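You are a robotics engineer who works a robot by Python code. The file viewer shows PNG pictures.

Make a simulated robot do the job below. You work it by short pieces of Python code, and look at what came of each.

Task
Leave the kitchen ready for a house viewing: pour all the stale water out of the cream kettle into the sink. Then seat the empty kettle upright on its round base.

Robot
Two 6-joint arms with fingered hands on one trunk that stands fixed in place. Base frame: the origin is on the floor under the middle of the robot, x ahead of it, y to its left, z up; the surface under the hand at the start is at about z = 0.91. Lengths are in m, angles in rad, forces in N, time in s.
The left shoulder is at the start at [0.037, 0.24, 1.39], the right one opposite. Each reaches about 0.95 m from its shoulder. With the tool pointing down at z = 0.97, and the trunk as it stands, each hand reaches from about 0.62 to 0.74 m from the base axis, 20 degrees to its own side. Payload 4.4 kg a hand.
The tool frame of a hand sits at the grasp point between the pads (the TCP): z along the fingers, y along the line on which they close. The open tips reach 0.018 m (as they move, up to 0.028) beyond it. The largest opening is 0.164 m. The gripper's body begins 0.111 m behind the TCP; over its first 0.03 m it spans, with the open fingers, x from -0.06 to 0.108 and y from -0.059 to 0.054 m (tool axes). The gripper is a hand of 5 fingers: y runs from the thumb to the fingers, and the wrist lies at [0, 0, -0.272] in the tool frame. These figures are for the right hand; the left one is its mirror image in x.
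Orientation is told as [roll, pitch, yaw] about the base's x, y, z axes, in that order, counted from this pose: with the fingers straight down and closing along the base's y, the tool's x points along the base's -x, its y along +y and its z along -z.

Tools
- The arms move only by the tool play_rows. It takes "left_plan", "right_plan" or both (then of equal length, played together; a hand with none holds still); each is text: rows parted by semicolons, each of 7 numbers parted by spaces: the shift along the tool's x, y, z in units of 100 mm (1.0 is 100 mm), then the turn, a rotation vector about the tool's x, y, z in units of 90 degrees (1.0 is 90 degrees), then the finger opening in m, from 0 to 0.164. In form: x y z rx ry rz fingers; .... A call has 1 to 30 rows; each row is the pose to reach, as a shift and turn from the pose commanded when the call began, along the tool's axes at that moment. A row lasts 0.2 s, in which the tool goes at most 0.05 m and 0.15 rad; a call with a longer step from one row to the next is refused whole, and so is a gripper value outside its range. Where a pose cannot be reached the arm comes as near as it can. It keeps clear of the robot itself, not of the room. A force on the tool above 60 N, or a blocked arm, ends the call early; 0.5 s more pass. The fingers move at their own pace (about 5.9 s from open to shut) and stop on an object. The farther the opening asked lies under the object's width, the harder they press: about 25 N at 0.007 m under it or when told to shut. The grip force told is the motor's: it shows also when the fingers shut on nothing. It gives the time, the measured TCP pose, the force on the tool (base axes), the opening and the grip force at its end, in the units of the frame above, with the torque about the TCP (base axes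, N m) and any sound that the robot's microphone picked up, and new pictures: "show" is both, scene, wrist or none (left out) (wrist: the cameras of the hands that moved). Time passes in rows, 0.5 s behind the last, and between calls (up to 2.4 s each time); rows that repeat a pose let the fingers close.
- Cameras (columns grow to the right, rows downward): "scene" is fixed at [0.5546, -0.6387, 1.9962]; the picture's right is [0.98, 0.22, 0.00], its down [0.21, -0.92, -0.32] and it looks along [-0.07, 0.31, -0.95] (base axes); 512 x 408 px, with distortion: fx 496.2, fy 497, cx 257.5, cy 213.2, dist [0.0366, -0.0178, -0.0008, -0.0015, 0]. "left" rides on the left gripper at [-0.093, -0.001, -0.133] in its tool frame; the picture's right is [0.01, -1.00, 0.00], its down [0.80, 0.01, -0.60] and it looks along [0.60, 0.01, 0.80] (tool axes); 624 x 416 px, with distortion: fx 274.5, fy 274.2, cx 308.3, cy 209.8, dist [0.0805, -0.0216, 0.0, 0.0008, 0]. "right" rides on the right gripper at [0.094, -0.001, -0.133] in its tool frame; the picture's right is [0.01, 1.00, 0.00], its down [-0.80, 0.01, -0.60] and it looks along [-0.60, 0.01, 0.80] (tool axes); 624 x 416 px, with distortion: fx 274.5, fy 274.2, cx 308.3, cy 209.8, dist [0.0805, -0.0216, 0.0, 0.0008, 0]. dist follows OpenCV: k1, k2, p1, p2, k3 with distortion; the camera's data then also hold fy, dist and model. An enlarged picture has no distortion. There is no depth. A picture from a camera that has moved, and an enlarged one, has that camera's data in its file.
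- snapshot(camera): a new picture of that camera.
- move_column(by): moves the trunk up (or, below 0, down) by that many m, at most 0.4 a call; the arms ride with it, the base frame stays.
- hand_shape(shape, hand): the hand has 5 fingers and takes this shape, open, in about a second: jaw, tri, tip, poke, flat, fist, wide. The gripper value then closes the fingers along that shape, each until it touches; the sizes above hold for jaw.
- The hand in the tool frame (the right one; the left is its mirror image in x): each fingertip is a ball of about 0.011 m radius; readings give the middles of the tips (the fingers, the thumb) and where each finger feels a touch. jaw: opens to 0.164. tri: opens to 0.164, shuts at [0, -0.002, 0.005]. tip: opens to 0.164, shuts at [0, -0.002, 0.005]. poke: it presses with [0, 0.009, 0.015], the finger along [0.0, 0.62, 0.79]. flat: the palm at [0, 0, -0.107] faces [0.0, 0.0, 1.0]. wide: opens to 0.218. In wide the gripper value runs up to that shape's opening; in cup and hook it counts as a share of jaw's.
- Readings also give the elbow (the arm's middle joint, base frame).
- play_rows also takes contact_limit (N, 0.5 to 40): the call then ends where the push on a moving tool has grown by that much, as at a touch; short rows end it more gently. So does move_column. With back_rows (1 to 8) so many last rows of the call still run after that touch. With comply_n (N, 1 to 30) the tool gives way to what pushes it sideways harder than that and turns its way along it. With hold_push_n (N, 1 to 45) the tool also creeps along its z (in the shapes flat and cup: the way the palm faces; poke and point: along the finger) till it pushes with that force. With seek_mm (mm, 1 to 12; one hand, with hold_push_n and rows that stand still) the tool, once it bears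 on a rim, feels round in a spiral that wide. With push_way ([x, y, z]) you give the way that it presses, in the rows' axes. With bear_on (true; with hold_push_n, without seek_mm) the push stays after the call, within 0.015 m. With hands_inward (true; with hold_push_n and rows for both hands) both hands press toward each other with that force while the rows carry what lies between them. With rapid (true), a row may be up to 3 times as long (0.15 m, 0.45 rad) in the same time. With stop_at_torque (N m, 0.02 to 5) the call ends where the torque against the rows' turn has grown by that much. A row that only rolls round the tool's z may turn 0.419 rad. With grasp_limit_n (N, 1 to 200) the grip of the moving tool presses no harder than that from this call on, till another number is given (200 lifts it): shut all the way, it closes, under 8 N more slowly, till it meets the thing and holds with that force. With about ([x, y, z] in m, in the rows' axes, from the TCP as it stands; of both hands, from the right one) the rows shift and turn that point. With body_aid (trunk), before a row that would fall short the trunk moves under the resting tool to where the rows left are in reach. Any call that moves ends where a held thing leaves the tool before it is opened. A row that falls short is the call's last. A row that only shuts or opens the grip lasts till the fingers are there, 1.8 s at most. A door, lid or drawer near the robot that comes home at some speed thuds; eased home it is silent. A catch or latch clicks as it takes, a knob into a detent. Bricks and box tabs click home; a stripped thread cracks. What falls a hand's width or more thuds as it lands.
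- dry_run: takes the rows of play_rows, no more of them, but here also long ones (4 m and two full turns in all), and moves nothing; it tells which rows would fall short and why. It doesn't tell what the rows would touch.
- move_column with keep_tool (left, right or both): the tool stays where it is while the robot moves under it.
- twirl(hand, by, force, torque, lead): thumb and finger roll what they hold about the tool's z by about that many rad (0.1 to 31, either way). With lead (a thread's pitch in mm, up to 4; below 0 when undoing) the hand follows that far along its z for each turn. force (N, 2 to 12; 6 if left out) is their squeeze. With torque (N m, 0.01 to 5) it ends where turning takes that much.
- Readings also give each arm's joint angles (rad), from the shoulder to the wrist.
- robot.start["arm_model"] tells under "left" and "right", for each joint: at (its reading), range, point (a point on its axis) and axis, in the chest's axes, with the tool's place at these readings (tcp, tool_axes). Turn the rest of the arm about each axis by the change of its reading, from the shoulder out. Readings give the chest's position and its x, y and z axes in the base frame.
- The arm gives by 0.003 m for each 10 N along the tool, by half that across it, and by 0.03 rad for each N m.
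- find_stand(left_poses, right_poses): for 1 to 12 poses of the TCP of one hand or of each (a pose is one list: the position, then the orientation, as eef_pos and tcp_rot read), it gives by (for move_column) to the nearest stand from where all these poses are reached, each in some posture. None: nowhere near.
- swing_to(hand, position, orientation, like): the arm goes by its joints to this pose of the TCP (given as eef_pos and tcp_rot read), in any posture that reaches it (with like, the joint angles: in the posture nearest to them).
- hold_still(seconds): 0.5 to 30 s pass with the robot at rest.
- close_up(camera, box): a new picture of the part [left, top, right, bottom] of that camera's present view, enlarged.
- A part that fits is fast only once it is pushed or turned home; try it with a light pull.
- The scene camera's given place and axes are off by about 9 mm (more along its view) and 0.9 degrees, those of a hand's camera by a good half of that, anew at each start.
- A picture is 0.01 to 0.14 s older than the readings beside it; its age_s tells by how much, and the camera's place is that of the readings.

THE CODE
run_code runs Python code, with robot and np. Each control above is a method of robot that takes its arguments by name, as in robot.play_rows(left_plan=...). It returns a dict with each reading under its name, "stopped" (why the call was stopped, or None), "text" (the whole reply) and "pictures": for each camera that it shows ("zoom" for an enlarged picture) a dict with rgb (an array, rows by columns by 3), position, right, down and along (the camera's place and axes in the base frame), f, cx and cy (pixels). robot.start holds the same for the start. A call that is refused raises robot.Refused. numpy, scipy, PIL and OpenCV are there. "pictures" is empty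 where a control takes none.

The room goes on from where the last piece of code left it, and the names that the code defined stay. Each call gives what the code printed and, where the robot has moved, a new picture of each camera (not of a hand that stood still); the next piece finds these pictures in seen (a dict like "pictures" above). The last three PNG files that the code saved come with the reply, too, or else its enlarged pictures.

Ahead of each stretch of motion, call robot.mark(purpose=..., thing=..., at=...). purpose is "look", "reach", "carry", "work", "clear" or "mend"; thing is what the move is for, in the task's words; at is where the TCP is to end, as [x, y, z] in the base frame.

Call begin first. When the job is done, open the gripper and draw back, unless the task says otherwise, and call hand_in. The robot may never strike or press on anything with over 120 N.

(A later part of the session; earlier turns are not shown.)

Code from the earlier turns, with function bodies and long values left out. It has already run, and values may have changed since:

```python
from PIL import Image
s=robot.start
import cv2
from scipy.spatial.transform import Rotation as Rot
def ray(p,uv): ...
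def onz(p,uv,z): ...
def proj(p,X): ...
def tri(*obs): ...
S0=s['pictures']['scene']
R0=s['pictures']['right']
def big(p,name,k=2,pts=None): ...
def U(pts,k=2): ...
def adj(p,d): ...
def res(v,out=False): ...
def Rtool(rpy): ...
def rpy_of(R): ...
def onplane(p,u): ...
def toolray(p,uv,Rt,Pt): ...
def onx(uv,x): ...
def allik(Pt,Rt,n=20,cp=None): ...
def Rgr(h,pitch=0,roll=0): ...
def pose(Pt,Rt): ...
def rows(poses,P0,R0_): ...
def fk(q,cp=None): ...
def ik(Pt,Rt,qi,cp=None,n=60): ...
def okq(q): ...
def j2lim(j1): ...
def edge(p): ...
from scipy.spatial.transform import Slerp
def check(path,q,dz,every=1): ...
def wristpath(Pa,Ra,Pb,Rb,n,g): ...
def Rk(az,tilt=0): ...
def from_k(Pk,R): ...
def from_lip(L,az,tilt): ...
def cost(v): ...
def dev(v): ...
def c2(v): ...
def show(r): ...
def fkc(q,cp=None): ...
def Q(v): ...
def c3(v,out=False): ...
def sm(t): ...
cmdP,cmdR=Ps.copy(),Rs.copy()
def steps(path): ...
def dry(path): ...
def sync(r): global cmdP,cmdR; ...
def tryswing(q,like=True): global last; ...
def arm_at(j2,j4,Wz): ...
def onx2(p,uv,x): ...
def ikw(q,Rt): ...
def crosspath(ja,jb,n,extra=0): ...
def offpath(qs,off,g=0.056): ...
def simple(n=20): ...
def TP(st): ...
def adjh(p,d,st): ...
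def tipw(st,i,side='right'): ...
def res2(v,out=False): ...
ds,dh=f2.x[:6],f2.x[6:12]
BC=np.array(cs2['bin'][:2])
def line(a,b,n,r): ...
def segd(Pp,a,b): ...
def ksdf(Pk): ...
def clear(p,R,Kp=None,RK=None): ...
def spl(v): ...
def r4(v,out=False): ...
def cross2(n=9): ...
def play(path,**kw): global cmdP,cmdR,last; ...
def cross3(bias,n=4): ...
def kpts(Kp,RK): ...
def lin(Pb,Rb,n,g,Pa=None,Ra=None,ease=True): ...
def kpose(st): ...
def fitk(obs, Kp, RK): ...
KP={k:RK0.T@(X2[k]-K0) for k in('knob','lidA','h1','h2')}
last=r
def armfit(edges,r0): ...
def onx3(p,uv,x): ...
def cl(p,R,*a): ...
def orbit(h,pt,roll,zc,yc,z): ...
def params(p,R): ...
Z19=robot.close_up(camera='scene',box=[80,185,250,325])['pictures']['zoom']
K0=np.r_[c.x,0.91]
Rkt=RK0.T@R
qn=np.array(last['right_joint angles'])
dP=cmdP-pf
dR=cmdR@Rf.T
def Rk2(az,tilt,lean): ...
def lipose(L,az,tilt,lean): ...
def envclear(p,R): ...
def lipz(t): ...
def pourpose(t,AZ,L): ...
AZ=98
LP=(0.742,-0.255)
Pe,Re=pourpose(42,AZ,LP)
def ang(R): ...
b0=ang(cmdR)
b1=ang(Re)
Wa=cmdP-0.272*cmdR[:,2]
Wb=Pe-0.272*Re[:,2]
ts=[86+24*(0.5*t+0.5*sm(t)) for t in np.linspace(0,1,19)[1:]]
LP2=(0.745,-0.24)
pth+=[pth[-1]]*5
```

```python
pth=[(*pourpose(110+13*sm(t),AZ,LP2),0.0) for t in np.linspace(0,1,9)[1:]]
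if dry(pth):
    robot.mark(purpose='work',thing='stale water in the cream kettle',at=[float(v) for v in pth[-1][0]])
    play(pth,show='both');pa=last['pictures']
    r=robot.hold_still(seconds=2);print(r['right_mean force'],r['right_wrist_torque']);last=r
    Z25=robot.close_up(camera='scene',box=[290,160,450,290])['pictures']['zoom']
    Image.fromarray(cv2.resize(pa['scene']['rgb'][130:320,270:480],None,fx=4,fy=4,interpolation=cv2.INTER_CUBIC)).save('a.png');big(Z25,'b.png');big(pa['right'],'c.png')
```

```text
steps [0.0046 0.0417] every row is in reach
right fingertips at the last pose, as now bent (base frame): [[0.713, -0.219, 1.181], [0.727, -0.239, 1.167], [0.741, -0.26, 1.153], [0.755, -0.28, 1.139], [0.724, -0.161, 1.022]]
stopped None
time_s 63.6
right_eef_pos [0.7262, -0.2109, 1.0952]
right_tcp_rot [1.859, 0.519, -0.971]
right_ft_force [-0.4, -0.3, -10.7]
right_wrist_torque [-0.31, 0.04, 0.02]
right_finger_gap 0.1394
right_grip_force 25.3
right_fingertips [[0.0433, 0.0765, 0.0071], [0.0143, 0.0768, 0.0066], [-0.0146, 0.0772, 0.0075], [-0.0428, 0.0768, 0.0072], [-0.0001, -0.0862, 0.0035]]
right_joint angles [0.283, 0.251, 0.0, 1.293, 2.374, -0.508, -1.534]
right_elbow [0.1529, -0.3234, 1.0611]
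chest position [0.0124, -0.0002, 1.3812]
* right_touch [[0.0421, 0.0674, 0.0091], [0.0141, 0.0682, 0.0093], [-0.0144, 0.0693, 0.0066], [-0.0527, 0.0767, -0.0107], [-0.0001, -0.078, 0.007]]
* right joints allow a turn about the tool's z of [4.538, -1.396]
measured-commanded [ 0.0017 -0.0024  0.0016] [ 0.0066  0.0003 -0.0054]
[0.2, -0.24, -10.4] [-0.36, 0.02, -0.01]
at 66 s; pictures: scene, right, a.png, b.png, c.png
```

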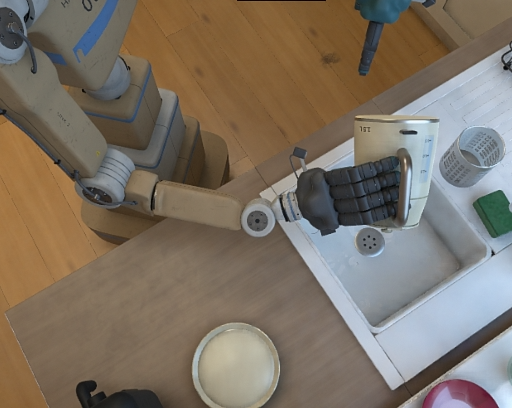

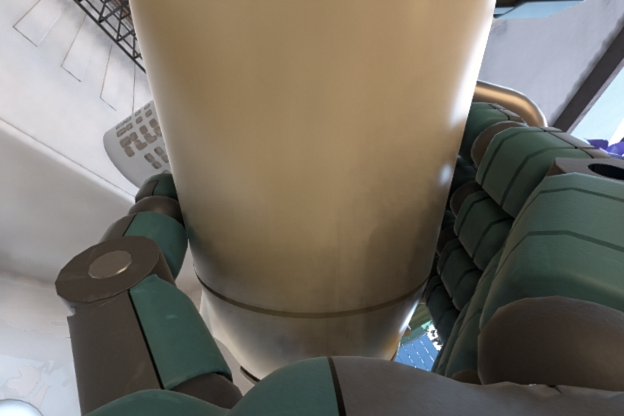

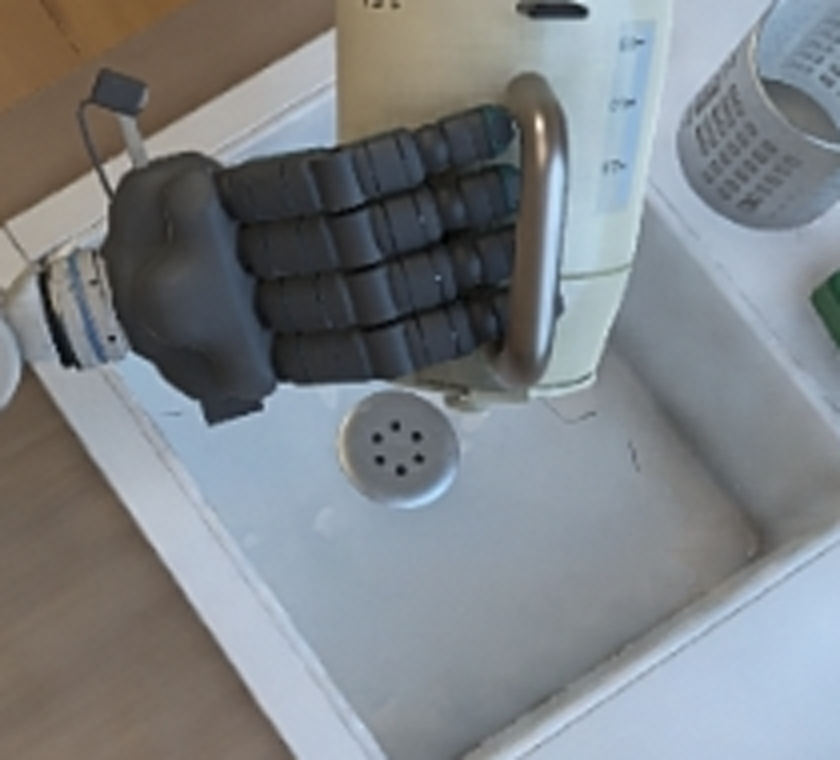

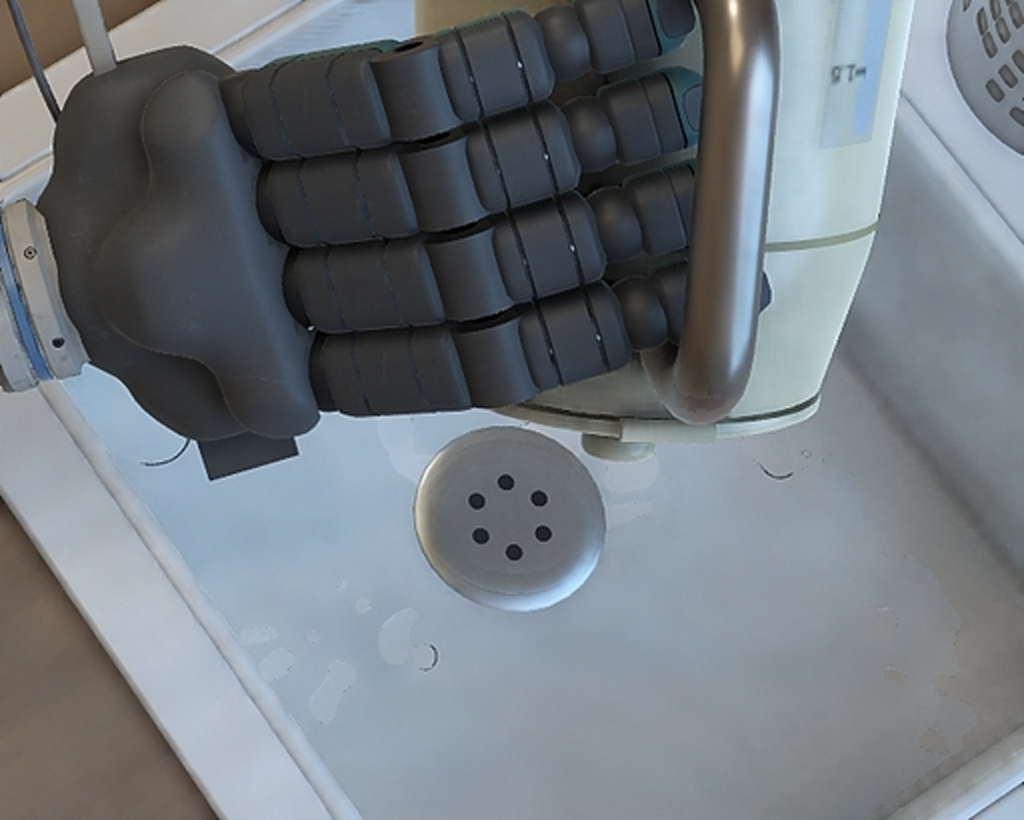

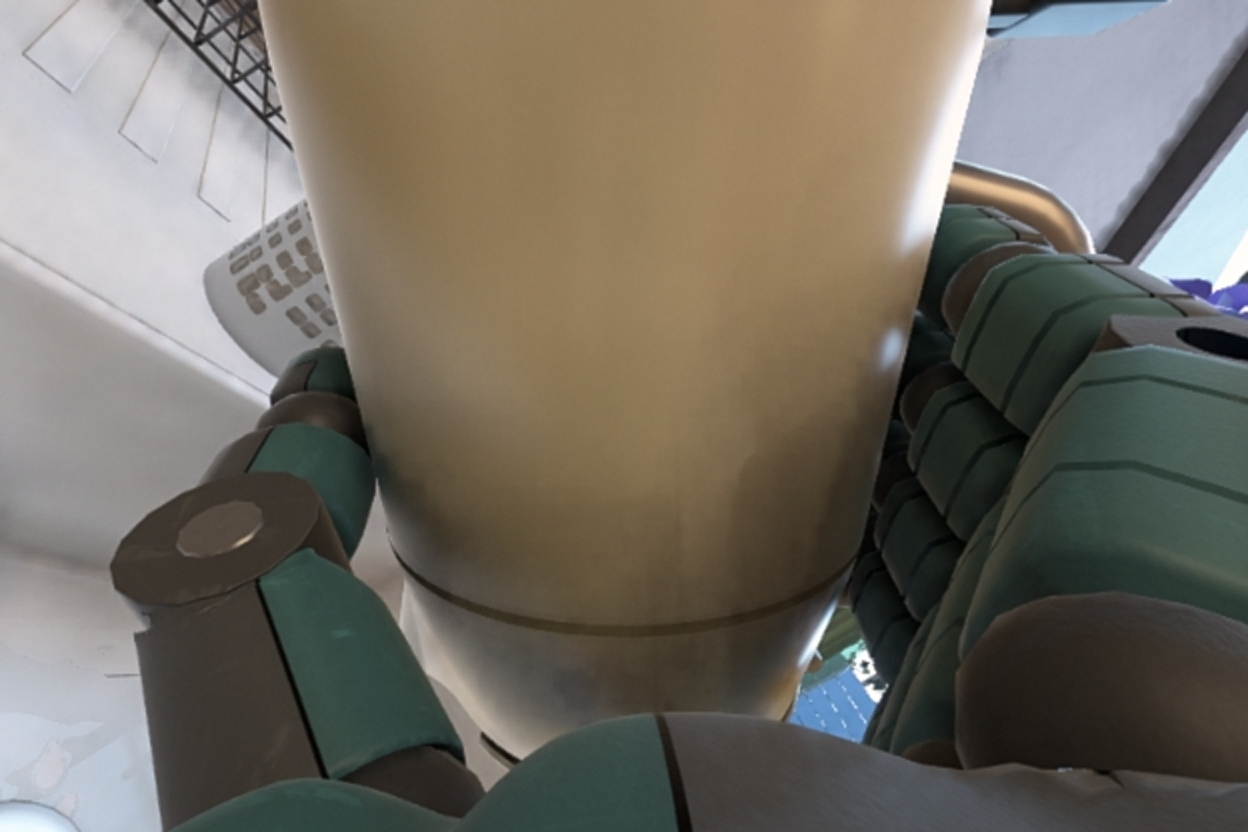

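```python
SA=adj(S0,ds);RA=adjh(R0,dh,s)
print(tri((SA,U((452,1171),3)),(RA,U((104,170)))),tri((SA,U((368,1171),3)),(RA,U((74,122)))))
for z in(0.92,1.0,1.1,1.2):
    print(z,[onz(SA,U(u,3),z)[:2].round(3).tolist() for u in((368,1171),(452,1171),(487,1222),(280,1142))],[onz(RA,U(u),z)[:2].round(3).tolist() for u in((74,122),(104,170),(25,345))])
print(BC)
```

```text
(array([ 0.3562, -0.702 ,  0.9412]), array([0.0022, 0.0022])) (array([ 0.3158, -0.7072,  0.9494]), array([0.0156, 0.0156]))
0.92 [[0.295, -0.717], [0.35, -0.704], [0.383, -0.73], [0.23, -0.713]] [[0.334, -0.721], [0.364, -0.718], [0.507, -0.857]]
1.0 [[0.314, -0.711], [0.365, -0.7], [0.396, -0.723], [0.254, -0.707]] [[0.319, -0.654], [0.343, -0.652], [0.46, -0.765]]
1.1 [[0.338, -0.704], [0.384, -0.693], [0.411, -0.715], [0.284, -0.7]] [[0.299, -0.571], [0.317, -0.569], [0.401, -0.65]]
1.2 [[0.361, -0.697], [0.403, -0.687], [0.427, -0.706], [0.314, -0.693]] [[0.28, -0.487], [0.29, -0.486], [0.341, -0.535]]
[ 0.5113 -0.6231]
at 66 s; pictures: none, as the robot has not moved
```

```python
AZB=45;Ph,Rh_=from_k(np.r_[BC,0.962],Rk2(AZB,0,2.5))
Pmid=pourpose(60,AZ,LP2)[0];pth=[]
for i in range(1,31):
    tl=123*(1-sm(min(1,i/25)));u=sm(np.clip((i-9)/21,0,1))
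    p0=pourpose(max(tl,60),AZ,LP2)[0]
    R=Rk2(AZ+(AZB-AZ)*u,tl,np.interp(tl,[0,30,70,110],[2.5,6,7,3]))@Rkt
    p=p0+(Ph-Pmid)*u+[0,0,0.025*np.sin(np.pi*u**0.7)];pth.append((p,R,0.0))
print([envclear(p,R).tolist() for p,R,_ in pth[::2]])
qn=np.array(last['right_joint angles']);pf,Rf,_,_=fk(qn);dP=cmdP-pf;dR=cmdR@Rf.T
check([(p-dP,dR.T@R) for p,R,_ in pth],qn,0,1)
ok=dry(pth)
```

```text
[[0.053, 0.111, 0.125], [0.057, 0.104, 0.127], [0.063, 0.093, 0.131], [0.047, 0.082, 0.141], [0.034, 0.075, 0.142], [0.053, 0.078, 0.146], [0.056, 0.082, 0.158], [0.051, 0.111, 0.173], [0.05, 0.17, 0.195], [0.052, 0.232, 0.241], [0.054, 0.296, 0.296], [0.053, 0.368, 0.331], [0.047, 0.432, 0.372], [0.042, 0.479, 0.409], [0.039, 0.506, 0.432]]
0 [ 0.716 -0.209  1.102] [ 0.28  0.25  1.3   2.35 -0.5  -1.52] e 0.000 j2m 0.37 forearm-counter 0.119
1 [ 0.716 -0.205  1.101] [ 0.28  0.25  1.31  2.32 -0.5  -1.52] e 0.000 j2m 0.37 forearm-counter 0.121
2 [ 0.715 -0.201  1.099] [ 0.28  0.24  1.32  2.27 -0.49 -1.52] e 0.000 j2m 0.37 forearm-counter 0.123
3 [ 0.715 -0.194  1.097] [ 0.28  0.24  1.34  2.2  -0.48 -1.51] e 0.000 j2m 0.36 forearm-counter 0.127
4 [ 0.714 -0.187  1.093] [ 0.27  0.23  1.35  2.11 -0.47 -1.51] e 0.000 j2m 0.35 forearm-counter 0.129
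5 [ 0.712 -0.178  1.086] [ 0.27  0.21  1.36  2.04 -0.47 -1.54] e 0.000 j2m 0.34 forearm-counter 0.129
6 [ 0.711 -0.169  1.077] [ 0.27  0.2   1.36  1.97 -0.47 -1.59] e 0.000 j2m 0.32 forearm-counter 0.127
7 [ 0.709 -0.161  1.066] [ 0.26  0.18  1.36  1.89 -0.47 -1.65] e 0.000 j2m 0.31 forearm-counter 0.123
8 [ 0.708 -0.152  1.065] [ 0.26  0.16  1.4   1.75 -0.46 -1.64] e 0.000 j2m 0.29 forearm-counter 0.131
9 [ 0.706 -0.148  1.075] [ 0.24  0.15  1.47  1.53 -0.45 -1.54] e 0.000 j2m 0.28 forearm-counter 0.144
10 [ 0.702 -0.151  1.086] [ 0.23  0.15  1.56  1.29 -0.44 -1.42] e 0.000 j2m 0.28 forearm-counter 0.153
11 [ 0.696 -0.161  1.099] [ 0.21  0.15  1.66  1.01 -0.46 -1.25] e 0.000 j2m 0.28 forearm-counter 0.164
12 [ 0.688 -0.177  1.109] [ 0.19  0.16  1.75  0.76 -0.51 -1.11] e 0.000 j2m 0.29 forearm-counter 0.173
13 [ 0.678 -0.201  1.112] [ 0.16  0.18  1.83  0.56 -0.56 -1.02] e 0.000 j2m 0.31 forearm-counter 0.178
14 [ 0.666 -0.227  1.115] [ 0.12  0.2   1.91  0.38 -0.61 -0.95] e 0.000 j2m 0.33 forearm-counter 0.182
15 [ 0.652 -0.257  1.117] [ 0.09  0.22  1.98  0.23 -0.67 -0.91] e 0.000 j2m 0.36 forearm-counter 0.186
16 [ 0.638 -0.289  1.118] [ 0.06  0.25  2.03  0.1  -0.73 -0.87] e 0.000 j2m 0.38 forearm-counter 0.189
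17 [ 0.623 -0.322  1.118] [ 0.04  0.29  2.08 -0.01 -0.8  -0.84] e 0.000 j2m 0.42 forearm-counter 0.190
18 [ 0.607 -0.357  1.116] [ 0.02  0.33  2.12 -0.1  -0.88 -0.81] e 0.000 j2m 0.47 forearm-counter 0.191
19 [ 0.591 -0.391  1.114] [-0.01  0.39  2.14 -0.17 -0.94 -0.78] e 0.000 j2m 0.52 forearm-counter 0.192
20 [ 0.576 -0.425  1.111] [-0.03  0.44  2.15 -0.23 -1.   -0.74] e 0.000 j2m 0.58 forearm-counter 0.193
21 [ 0.561 -0.459  1.108] [-0.05  0.51  2.15 -0.27 -1.05 -0.69] e 0.000 j2m 0.64 forearm-counter 0.196
22 [ 0.546 -0.491  1.105] [-0.08  0.57  2.15 -0.29 -1.09 -0.64] e 0.000 j2m 0.71 forearm-counter 0.201
23 [ 0.533 -0.52   1.101] [-0.1   0.64  2.13 -0.3  -1.13 -0.58] e 0.000 j2m 0.77 forearm-counter 0.208
24 [ 0.521 -0.547  1.098] [-0.12  0.7   2.12 -0.31 -1.15 -0.5 ] e 0.000 j2m 0.83 forearm-counter 0.217
25 [ 0.51  -0.57   1.095] [-0.15  0.75  2.1  -0.31 -1.16 -0.43] e 0.000 j2m 0.89 forearm-counter 0.227
26 [ 0.502 -0.589  1.092] [-0.16  0.8   2.08 -0.3  -1.17 -0.37] e 0.000 j2m 0.93 forearm-counter 0.235
27 [ 0.495 -0.604  1.091] [-0.18  0.83  2.07 -0.3  -1.17 -0.33] e 0.000 j2m 0.97 forearm-counter 0.240
28 [ 0.491 -0.613  1.089] [-0.18  0.85  2.06 -0.3  -1.18 -0.3 ] e 0.000 j2m 0.99 forearm-counter 0.244
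29 [ 0.49  -0.616  1.089] [-0.19  0.86  2.05 -0.3  -1.18 -0.29] e 0.000 j2m 0.99 forearm-counter 0.245
steps [0.0381 0.1406] every row is in reach
right fingertips at the last pose, as now bent (base frame): [[0.547, -0.557, 1.037], [0.554, -0.564, 1.065], [0.56, -0.57, 1.091], [0.566, -0.577, 1.119], [0.437, -0.679, 1.079]]
at 66 s; pictures: scene
```

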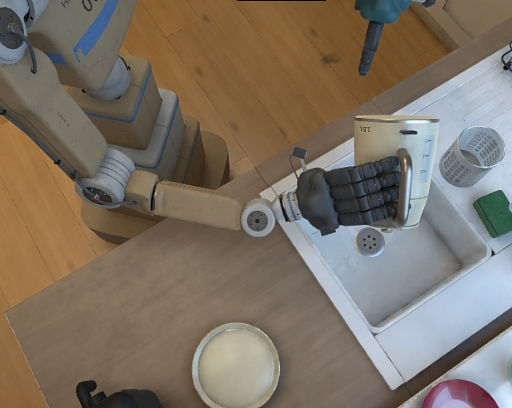

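```python
robot.mark(purpose='carry',thing='empty kettle',at=[float(v) for v in Ph])
play(pth)
Z26=robot.close_up(camera='scene',box=[165,295,310,408])['pictures']['zoom']
big(Z26,'a.png');big(adj(Z26,ds),'b.png',2,kpts(*kpose(last)))
Rv=robot.snapshot(camera='right')['pictures']['right'];big(adjh(Rv,dh,last),'c.png',2,kpts(*kpose(last)))
```

```text
stopped None
time_s 72.7
right_eef_pos [0.4996, -0.6175, 1.0801]
right_tcp_rot [0.017, -1.23, -0.808]
right_ft_force [-0.2, -0.5, -10.1]
right_wrist_torque [-0.03, 0.18, -0.02]
right_finger_gap 0.1394
right_grip_force 24.7
right_fingertips [[0.0431, 0.0777, 0.0068], [0.0137, 0.0777, 0.0067], [-0.0138, 0.0782, 0.0065], [-0.0431, 0.0774, 0.0076], [0.0001, -0.0851, 0.0028]]
right_joint angles [-0.178, 0.843, 0.0, 2.047, -0.295, -1.178, -0.309]
right_elbow [-0.006, -0.5055, 1.1466]
chest position [0.0109, -0.0059, 1.3817]
* right_touch [[0.0418, 0.0689, 0.0086], [0.0134, 0.0704, 0.0093], [-0.0135, 0.0701, 0.0059], [-0.0526, 0.0775, -0.0094], [-0.0004, -0.075, 0.006]]
* right joints allow a turn about the tool's z of [3.316, -2.618]
measured-commanded [ 0.0021 -0.0024 -0.0003] [ 0.0108  0.007  -0.0028]
at 73 s; pictures: scene, right, a.png, b.png, c.png
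```

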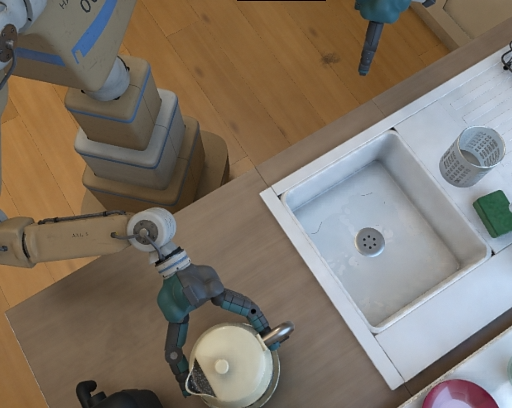

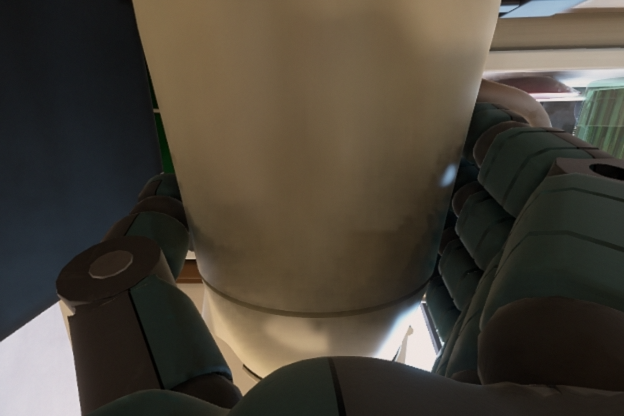

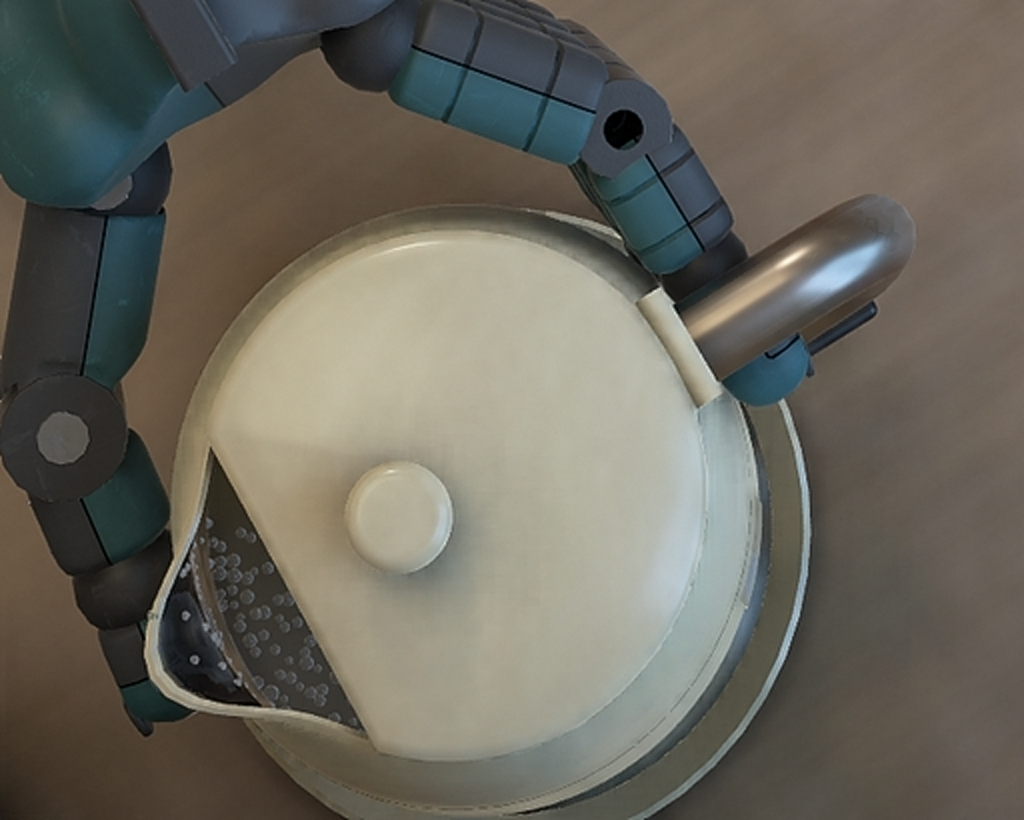

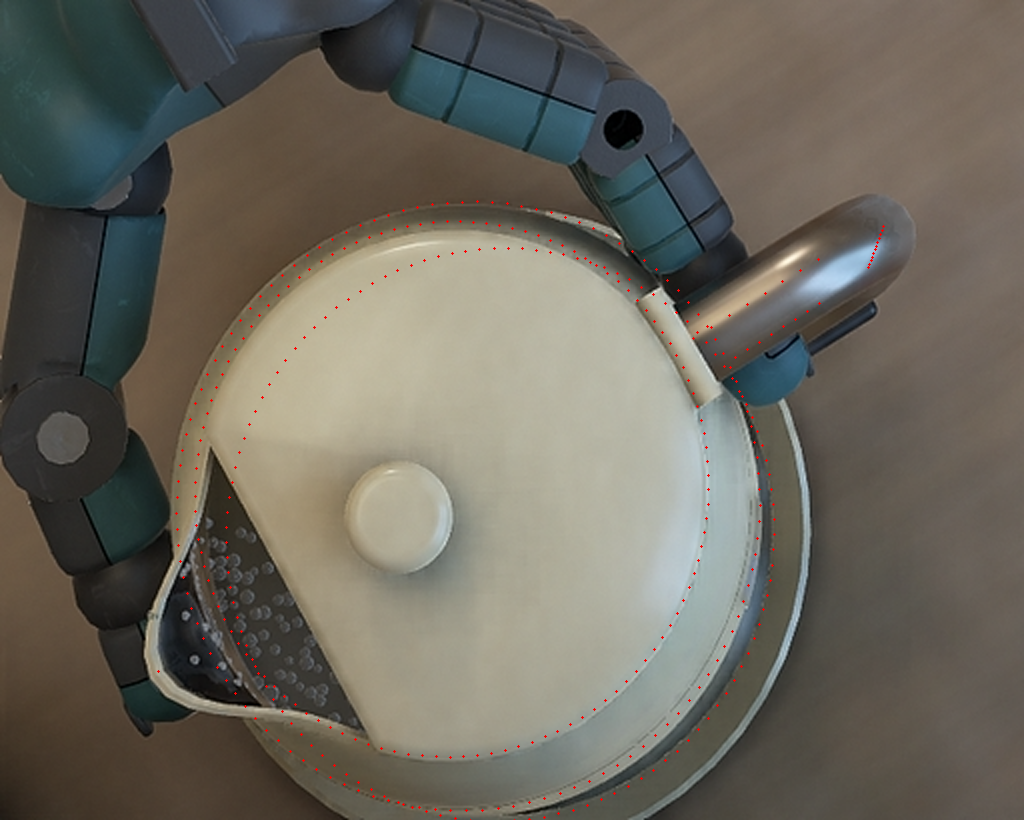

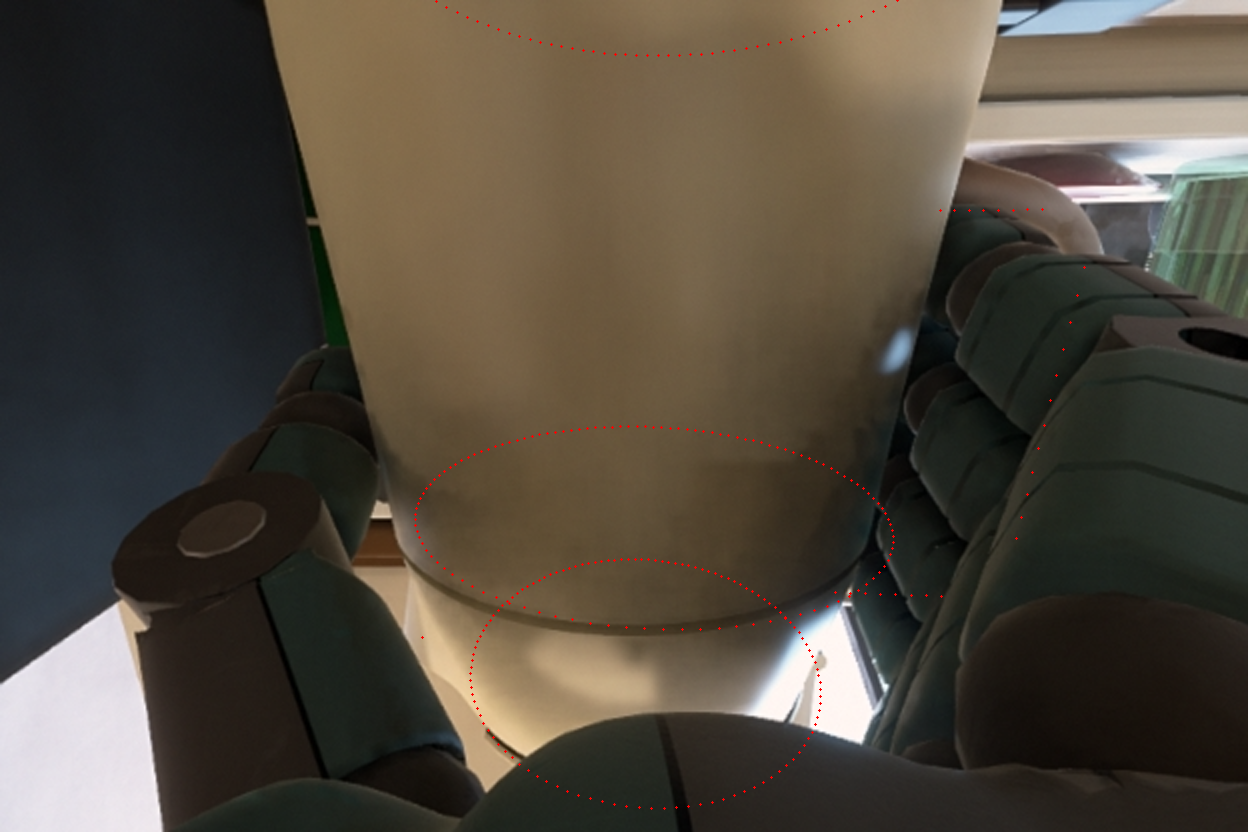

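```python
Z27=robot.close_up(camera='scene',box=[165,345,250,408])['pictures']['zoom'];big(Z27,'a.png',3)
Zs=adj(Z26,ds)
obs=[(Zs,U([(245,340),(330,259),(450,229),(560,252),(630,305),(706,490),(680,610),(600,712),(480,760),(420,759)]),(.0586,.21)),(Zs,U([(400,800),(470,808),(580,785),(680,708),(738,600),(753,490)]),(.0712,.1503)),(Zs,U((398,517)),KP['knob']),(Zs,U((378,751)),KP['lidA']),(Zs,U((207,438)),KP['lidB']),(Zs,U((652,296)),KP['h1']),(Zs,U((711,397)),KP['h2']),(adjh(Rv,dh,last),U([(440,588),(520,617),(630,630),(740,620),(820,590)]),(.0712,.1503))]
Kh,RKh=fitk(obs,*kpose(last));print(Kh,RKh[:,2],kpose(last)[0],kpose(last)[1][:,2])
bot=U([(770,520),(755,620),(710,705),(640,772),(560,806)])
print([np.linalg.norm(onz(Zs,u,Kh[2]+0.004)[:2]-Kh[:2]).round(4) for u in bot],[np.linalg.norm(onz(Zs,u,Kh[2]+0.004)[:2]-BC).round(4) for u in bot])
print('base rim',[np.linalg.norm(onz(Zs,u,0.934)[:2]-BC).round(4) for u in U([(812,520),(790,650),(720,765),(660,810),(580,217),(290,777)])])
# foot radius from the standing kettle
print([np.linalg.norm(onz(adj(Z19,ds),u,0.914)[:2]-K0[:2]).round(4) for u in U([(744,590),(720,690),(640,775),(530,802),(420,775)])])
```

```text
rms mm 0.78
[ 0.5037 -0.6255  0.9591] [0.0207 0.019  0.9996] [ 0.5125 -0.6243  0.9615] [-0.0238  0.0201  0.9995]
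[np.float64(0.0854), np.float64(0.0848), np.float64(0.0834), np.float64(0.0817), np.float64(0.0791)] [np.float64(0.0774), np.float64(0.0775), np.float64(0.0775), np.float64(0.0778), np.float64(0.0774)]
base rim [np.float64(0.0908), np.float64(0.0908), np.float64(0.0913), np.float64(0.0904), np.float64(0.091), np.float64(0.0909)]
[np.float64(0.0794), np.float64(0.0806), np.float64(0.0807), np.float64(0.078), np.float64(0.078)]
at 73 s; pictures: a.png
```

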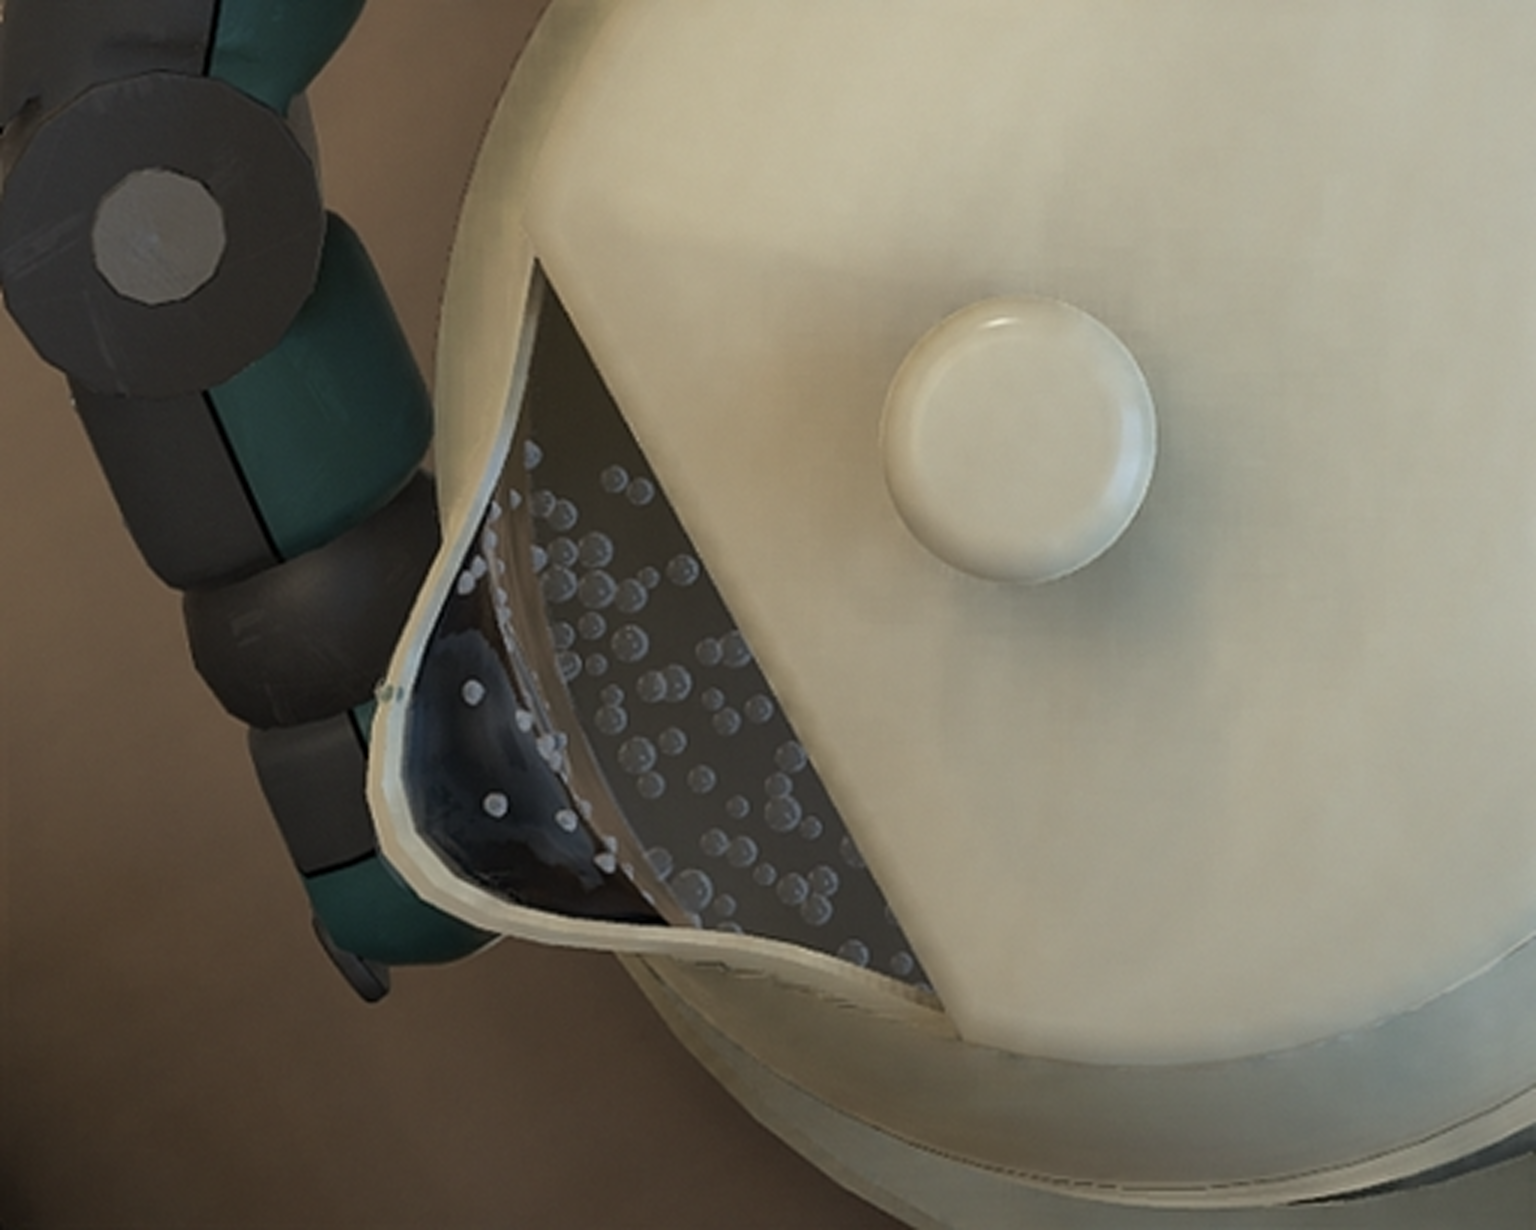

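```python
Kh,RKh=fitk(obs+[(Zs,bot,(.0782,.004))],*kpose(last));print(Kh,RKh[:,2])
off=np.clip(BC-Kh[:2],-0.004,0.004)
zk=RKh[:,2];rv=np.cross(zk,[0,0,1])*0.7;Rr=Rot.from_rotvec(rv).as_matrix();print(off,rv)
P1_=Kh+Rr@(cmdP-Kh)+np.r_[off,0];R1_=Rr@cmdR
dzs=[.003,.008,.013,.018,.022,.025,.028,.030,.032,.034,.036,.038,.040,.042,.044]
sl=Slerp([0,1],Rot.from_matrix([cmdR,R1_]))
pth=[(cmdP+(P1_-cmdP)*min(1,d/.018)-[0,0,d],sl(min(1,d/.018)).as_matrix(),0.0) for d in dzs]
z_before=last['right_eef_pos'][2]
if dry(pth):
    robot.mark(purpose='carry',thing='empty kettle',at=[float(v) for v in P1_-[0,0,0.034]])
    play(pth,contact_limit=8);print('lowered',z_before-last['right_eef_pos'][2])
    Z28=robot.close_up(camera='scene',box=[165,295,310,408])['pictures']['zoom'];big(Z28,'a.png')
```

```text
rms mm 0.97
[ 0.5095 -0.6239  0.9606] [-0.0087  0.0107  0.9999]
[0.0017 0.0007] [ 0.0075  0.0061 -0.    ]
steps [0.005  0.0027] every row is in reach
right fingertips at the last pose, as now bent (base frame): [[0.55, -0.556, 0.994], [0.557, -0.563, 1.021], [0.563, -0.57, 1.047], [0.57, -0.577, 1.075], [0.441, -0.679, 1.035]]
stopped stopped in row 14 (right hand): the force on the tool changed by as much as was asked; the commanded pose now lies on the row's line, as far along as the tool got
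time_s 76.2
right_eef_pos [0.5002, -0.616, 1.0464]
right_tcp_rot [0.041, -1.234, -0.828]
right_ft_force [-0.2, 0.0, -6.6]
right_wrist_torque [0.0, -0.03, 0.03]
right_finger_gap 0.1394
right_grip_force 24.9
right_fingertips [[0.0431, 0.0777, 0.0068], [0.0137, 0.0777, 0.0067], [-0.0138, 0.0782, 0.0065], [-0.0431, 0.0774, 0.0076], [0.0001, -0.0851, 0.0028]]
right_joint angles [-0.185, 0.749, 0.0, 1.979, -0.377, -1.089, -0.312]
right_elbow [-0.0109, -0.4846, 1.1254]
chest position [0.0089, -0.0035, 1.3809]
* right_touch [[0.0423, 0.0687, 0.0087], [0.0137, 0.0697, 0.009], [-0.0142, 0.0699, 0.0063], [-0.0521, 0.0772, -0.011], [0.0001, -0.0745, 0.0063]]
* right joints allow a turn about the tool's z of [3.316, -2.618]
* stopped in row 14 (right hand) the force on the tool changed by as much as was asked; the commanded pose now lies on the row's line, as far along as the tool got
measured-commanded [0. 0. 0.] [0. 0. 0.]
lowered 0.03370000000000006
at 76 s; pictures: scene, right, a.png
```

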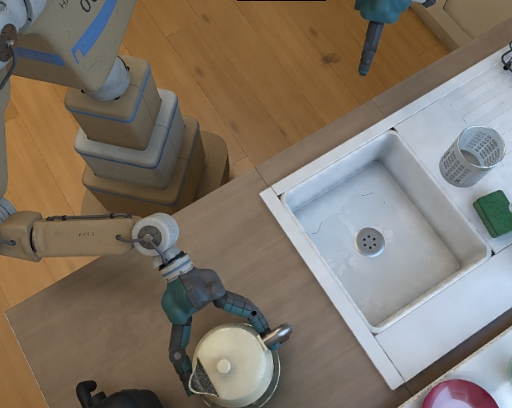

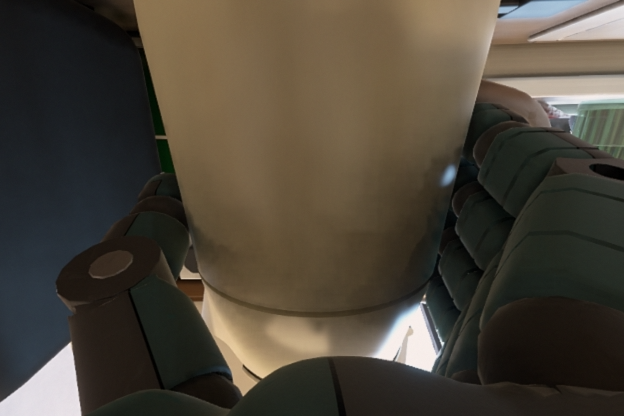

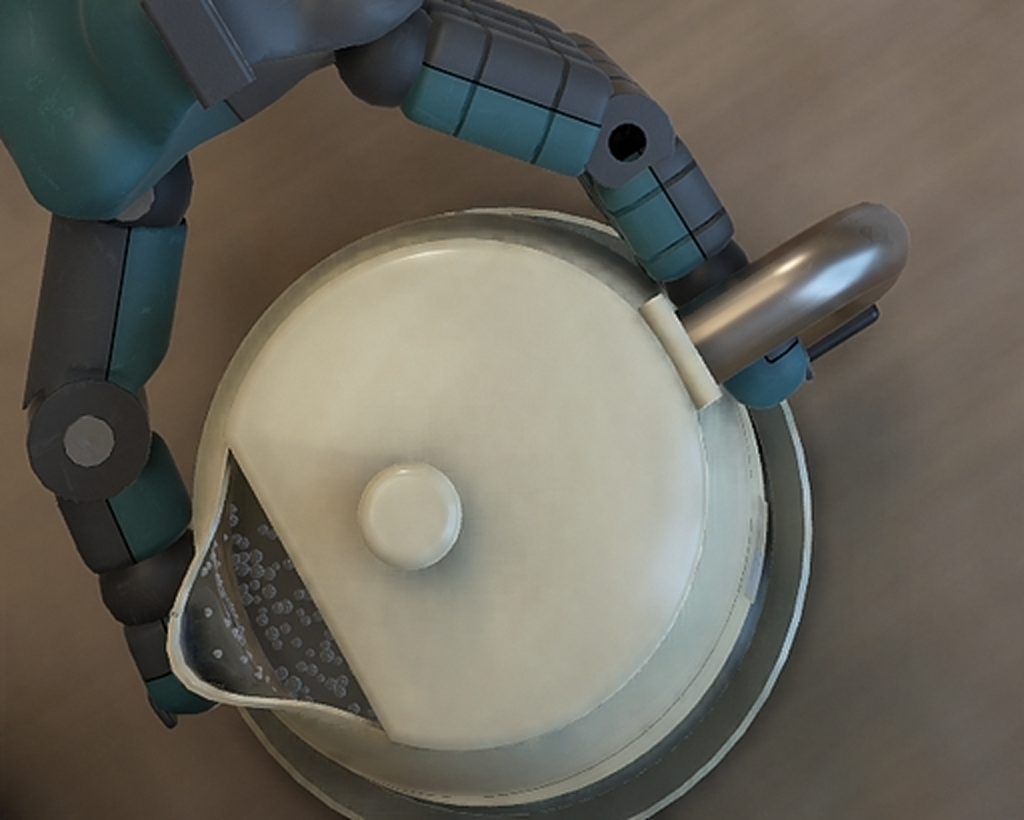

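```python
pth=lin(cmdP-[0,0,0.003],cmdR,3,0.0);pth+=[pth[-1]]*2
robot.mark(purpose='carry',thing='empty kettle',at=[float(v) for v in pth[-1][0]])
play(pth);
```

```text
stopped None
time_s 77.2
right_eef_pos [0.4997, -0.6158, 1.0451]
right_tcp_rot [0.054, -1.234, -0.842]
right_ft_force [0.1, -0.5, 0.8]
right_wrist_torque [0.11, -0.18, -0.01]
right_finger_gap 0.1394
right_grip_force 24.8
right_fingertips [[0.0431, 0.0777, 0.0068], [0.0137, 0.0777, 0.0067], [-0.0138, 0.0782, 0.0065], [-0.0431, 0.0774, 0.0076], [0.0001, -0.0851, 0.0028]]
right_joint angles [-0.187, 0.747, 0.0, 1.972, -0.382, -1.079, -0.304]
right_elbow [-0.0136, -0.4818, 1.1243]
chest position [0.0076, -0.0032, 1.3813]
* left_mean force [0.11, -0.51, -0.19]
* right_mean force [0.07, 0.96, -1.71]
* right_touch [[0.0422, 0.0692, 0.0094], [0.0141, 0.0702, 0.0085], [-0.0141, 0.0701, 0.0062], [-0.0524, 0.0772, -0.0104], [0.0004, -0.0742, 0.0057]]
* right joints allow a turn about the tool's z of [3.316, -2.618]
measured-commanded [-0.0005  0.0002  0.0017] [ 0.0029 -0.0032 -0.0017]
at 77 s; pictures: scene
```

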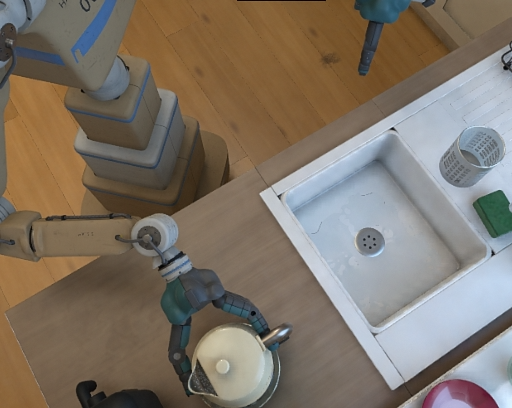

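```python
hz=cmdR[:,2]*[1,1,0];hz/=np.linalg.norm(hz)
pth=[(cmdP.copy(),cmdR,0.155)]
for t in np.linspace(0,1,13)[1:]:
    d=0.135*sm(t);pth.append((cmdP-d*hz+[0,0,0.015*sm(np.clip((d-0.04)/0.095,0,1))],cmdR,0.155 if d<0.03 else 0.17))
if dry(pth):
    robot.mark(purpose='clear',thing='empty kettle',at=[float(v) for v in pth[-1][0]])
    play(pth)
    Z29=robot.close_up(camera='scene',box=[165,295,310,408])['pictures']['zoom']
    big(adj(Z29,ds),'a.png',2,kpts(np.r_[BC,0.926],Rk(45)))
    Rv=robot.snapshot(camera='right')['pictures']['right'];big(adjh(Rv,dh,last),'b.png',2,kpts(np.r_[BC,0.926],Rk(45)))
    big(robot.close_up(camera='right',box=[170,0,500,130])['pictures']['zoom'],'c.png')
```

```text
steps [0.0171 0.    ] every row is in reach
right fingertips at the last pose, as now bent (base frame): [[0.455, -0.46, 1.016], [0.461, -0.467, 1.043], [0.468, -0.474, 1.07], [0.475, -0.481, 1.097], [0.345, -0.583, 1.057]]
stopped None
time_s 82.4
right_eef_pos [0.4052, -0.5205, 1.0591]
right_tcp_rot [0.012, -1.229, -0.802]
right_ft_force [0.1, 1.2, -0.7]
right_wrist_torque [0.02, 0.01, 0.01]
right_finger_gap 0.1708
right_grip_force 0.0
right_fingertips [[0.0432, 0.0961, 0.0051], [0.0138, 0.0958, 0.0051], [-0.0136, 0.0966, 0.0046], [-0.0427, 0.0961, 0.0056], [0.0003, -0.0981, 0.0021]]
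right_joint angles [-0.405, 0.459, 0.0, 2.335, -0.572, -1.171, -0.499]
right_elbow [-0.099, -0.395, 1.082]
chest position [0.0073, -0.0011, 1.3814]
* right joints allow a turn about the tool's z of [3.491, -2.443]
measured-commanded [0.0005 0.0001 0.0007] [-0.003   0.0105 -0.0013]
at 82 s; pictures: scene, right, a.png, b.png, c.png
```

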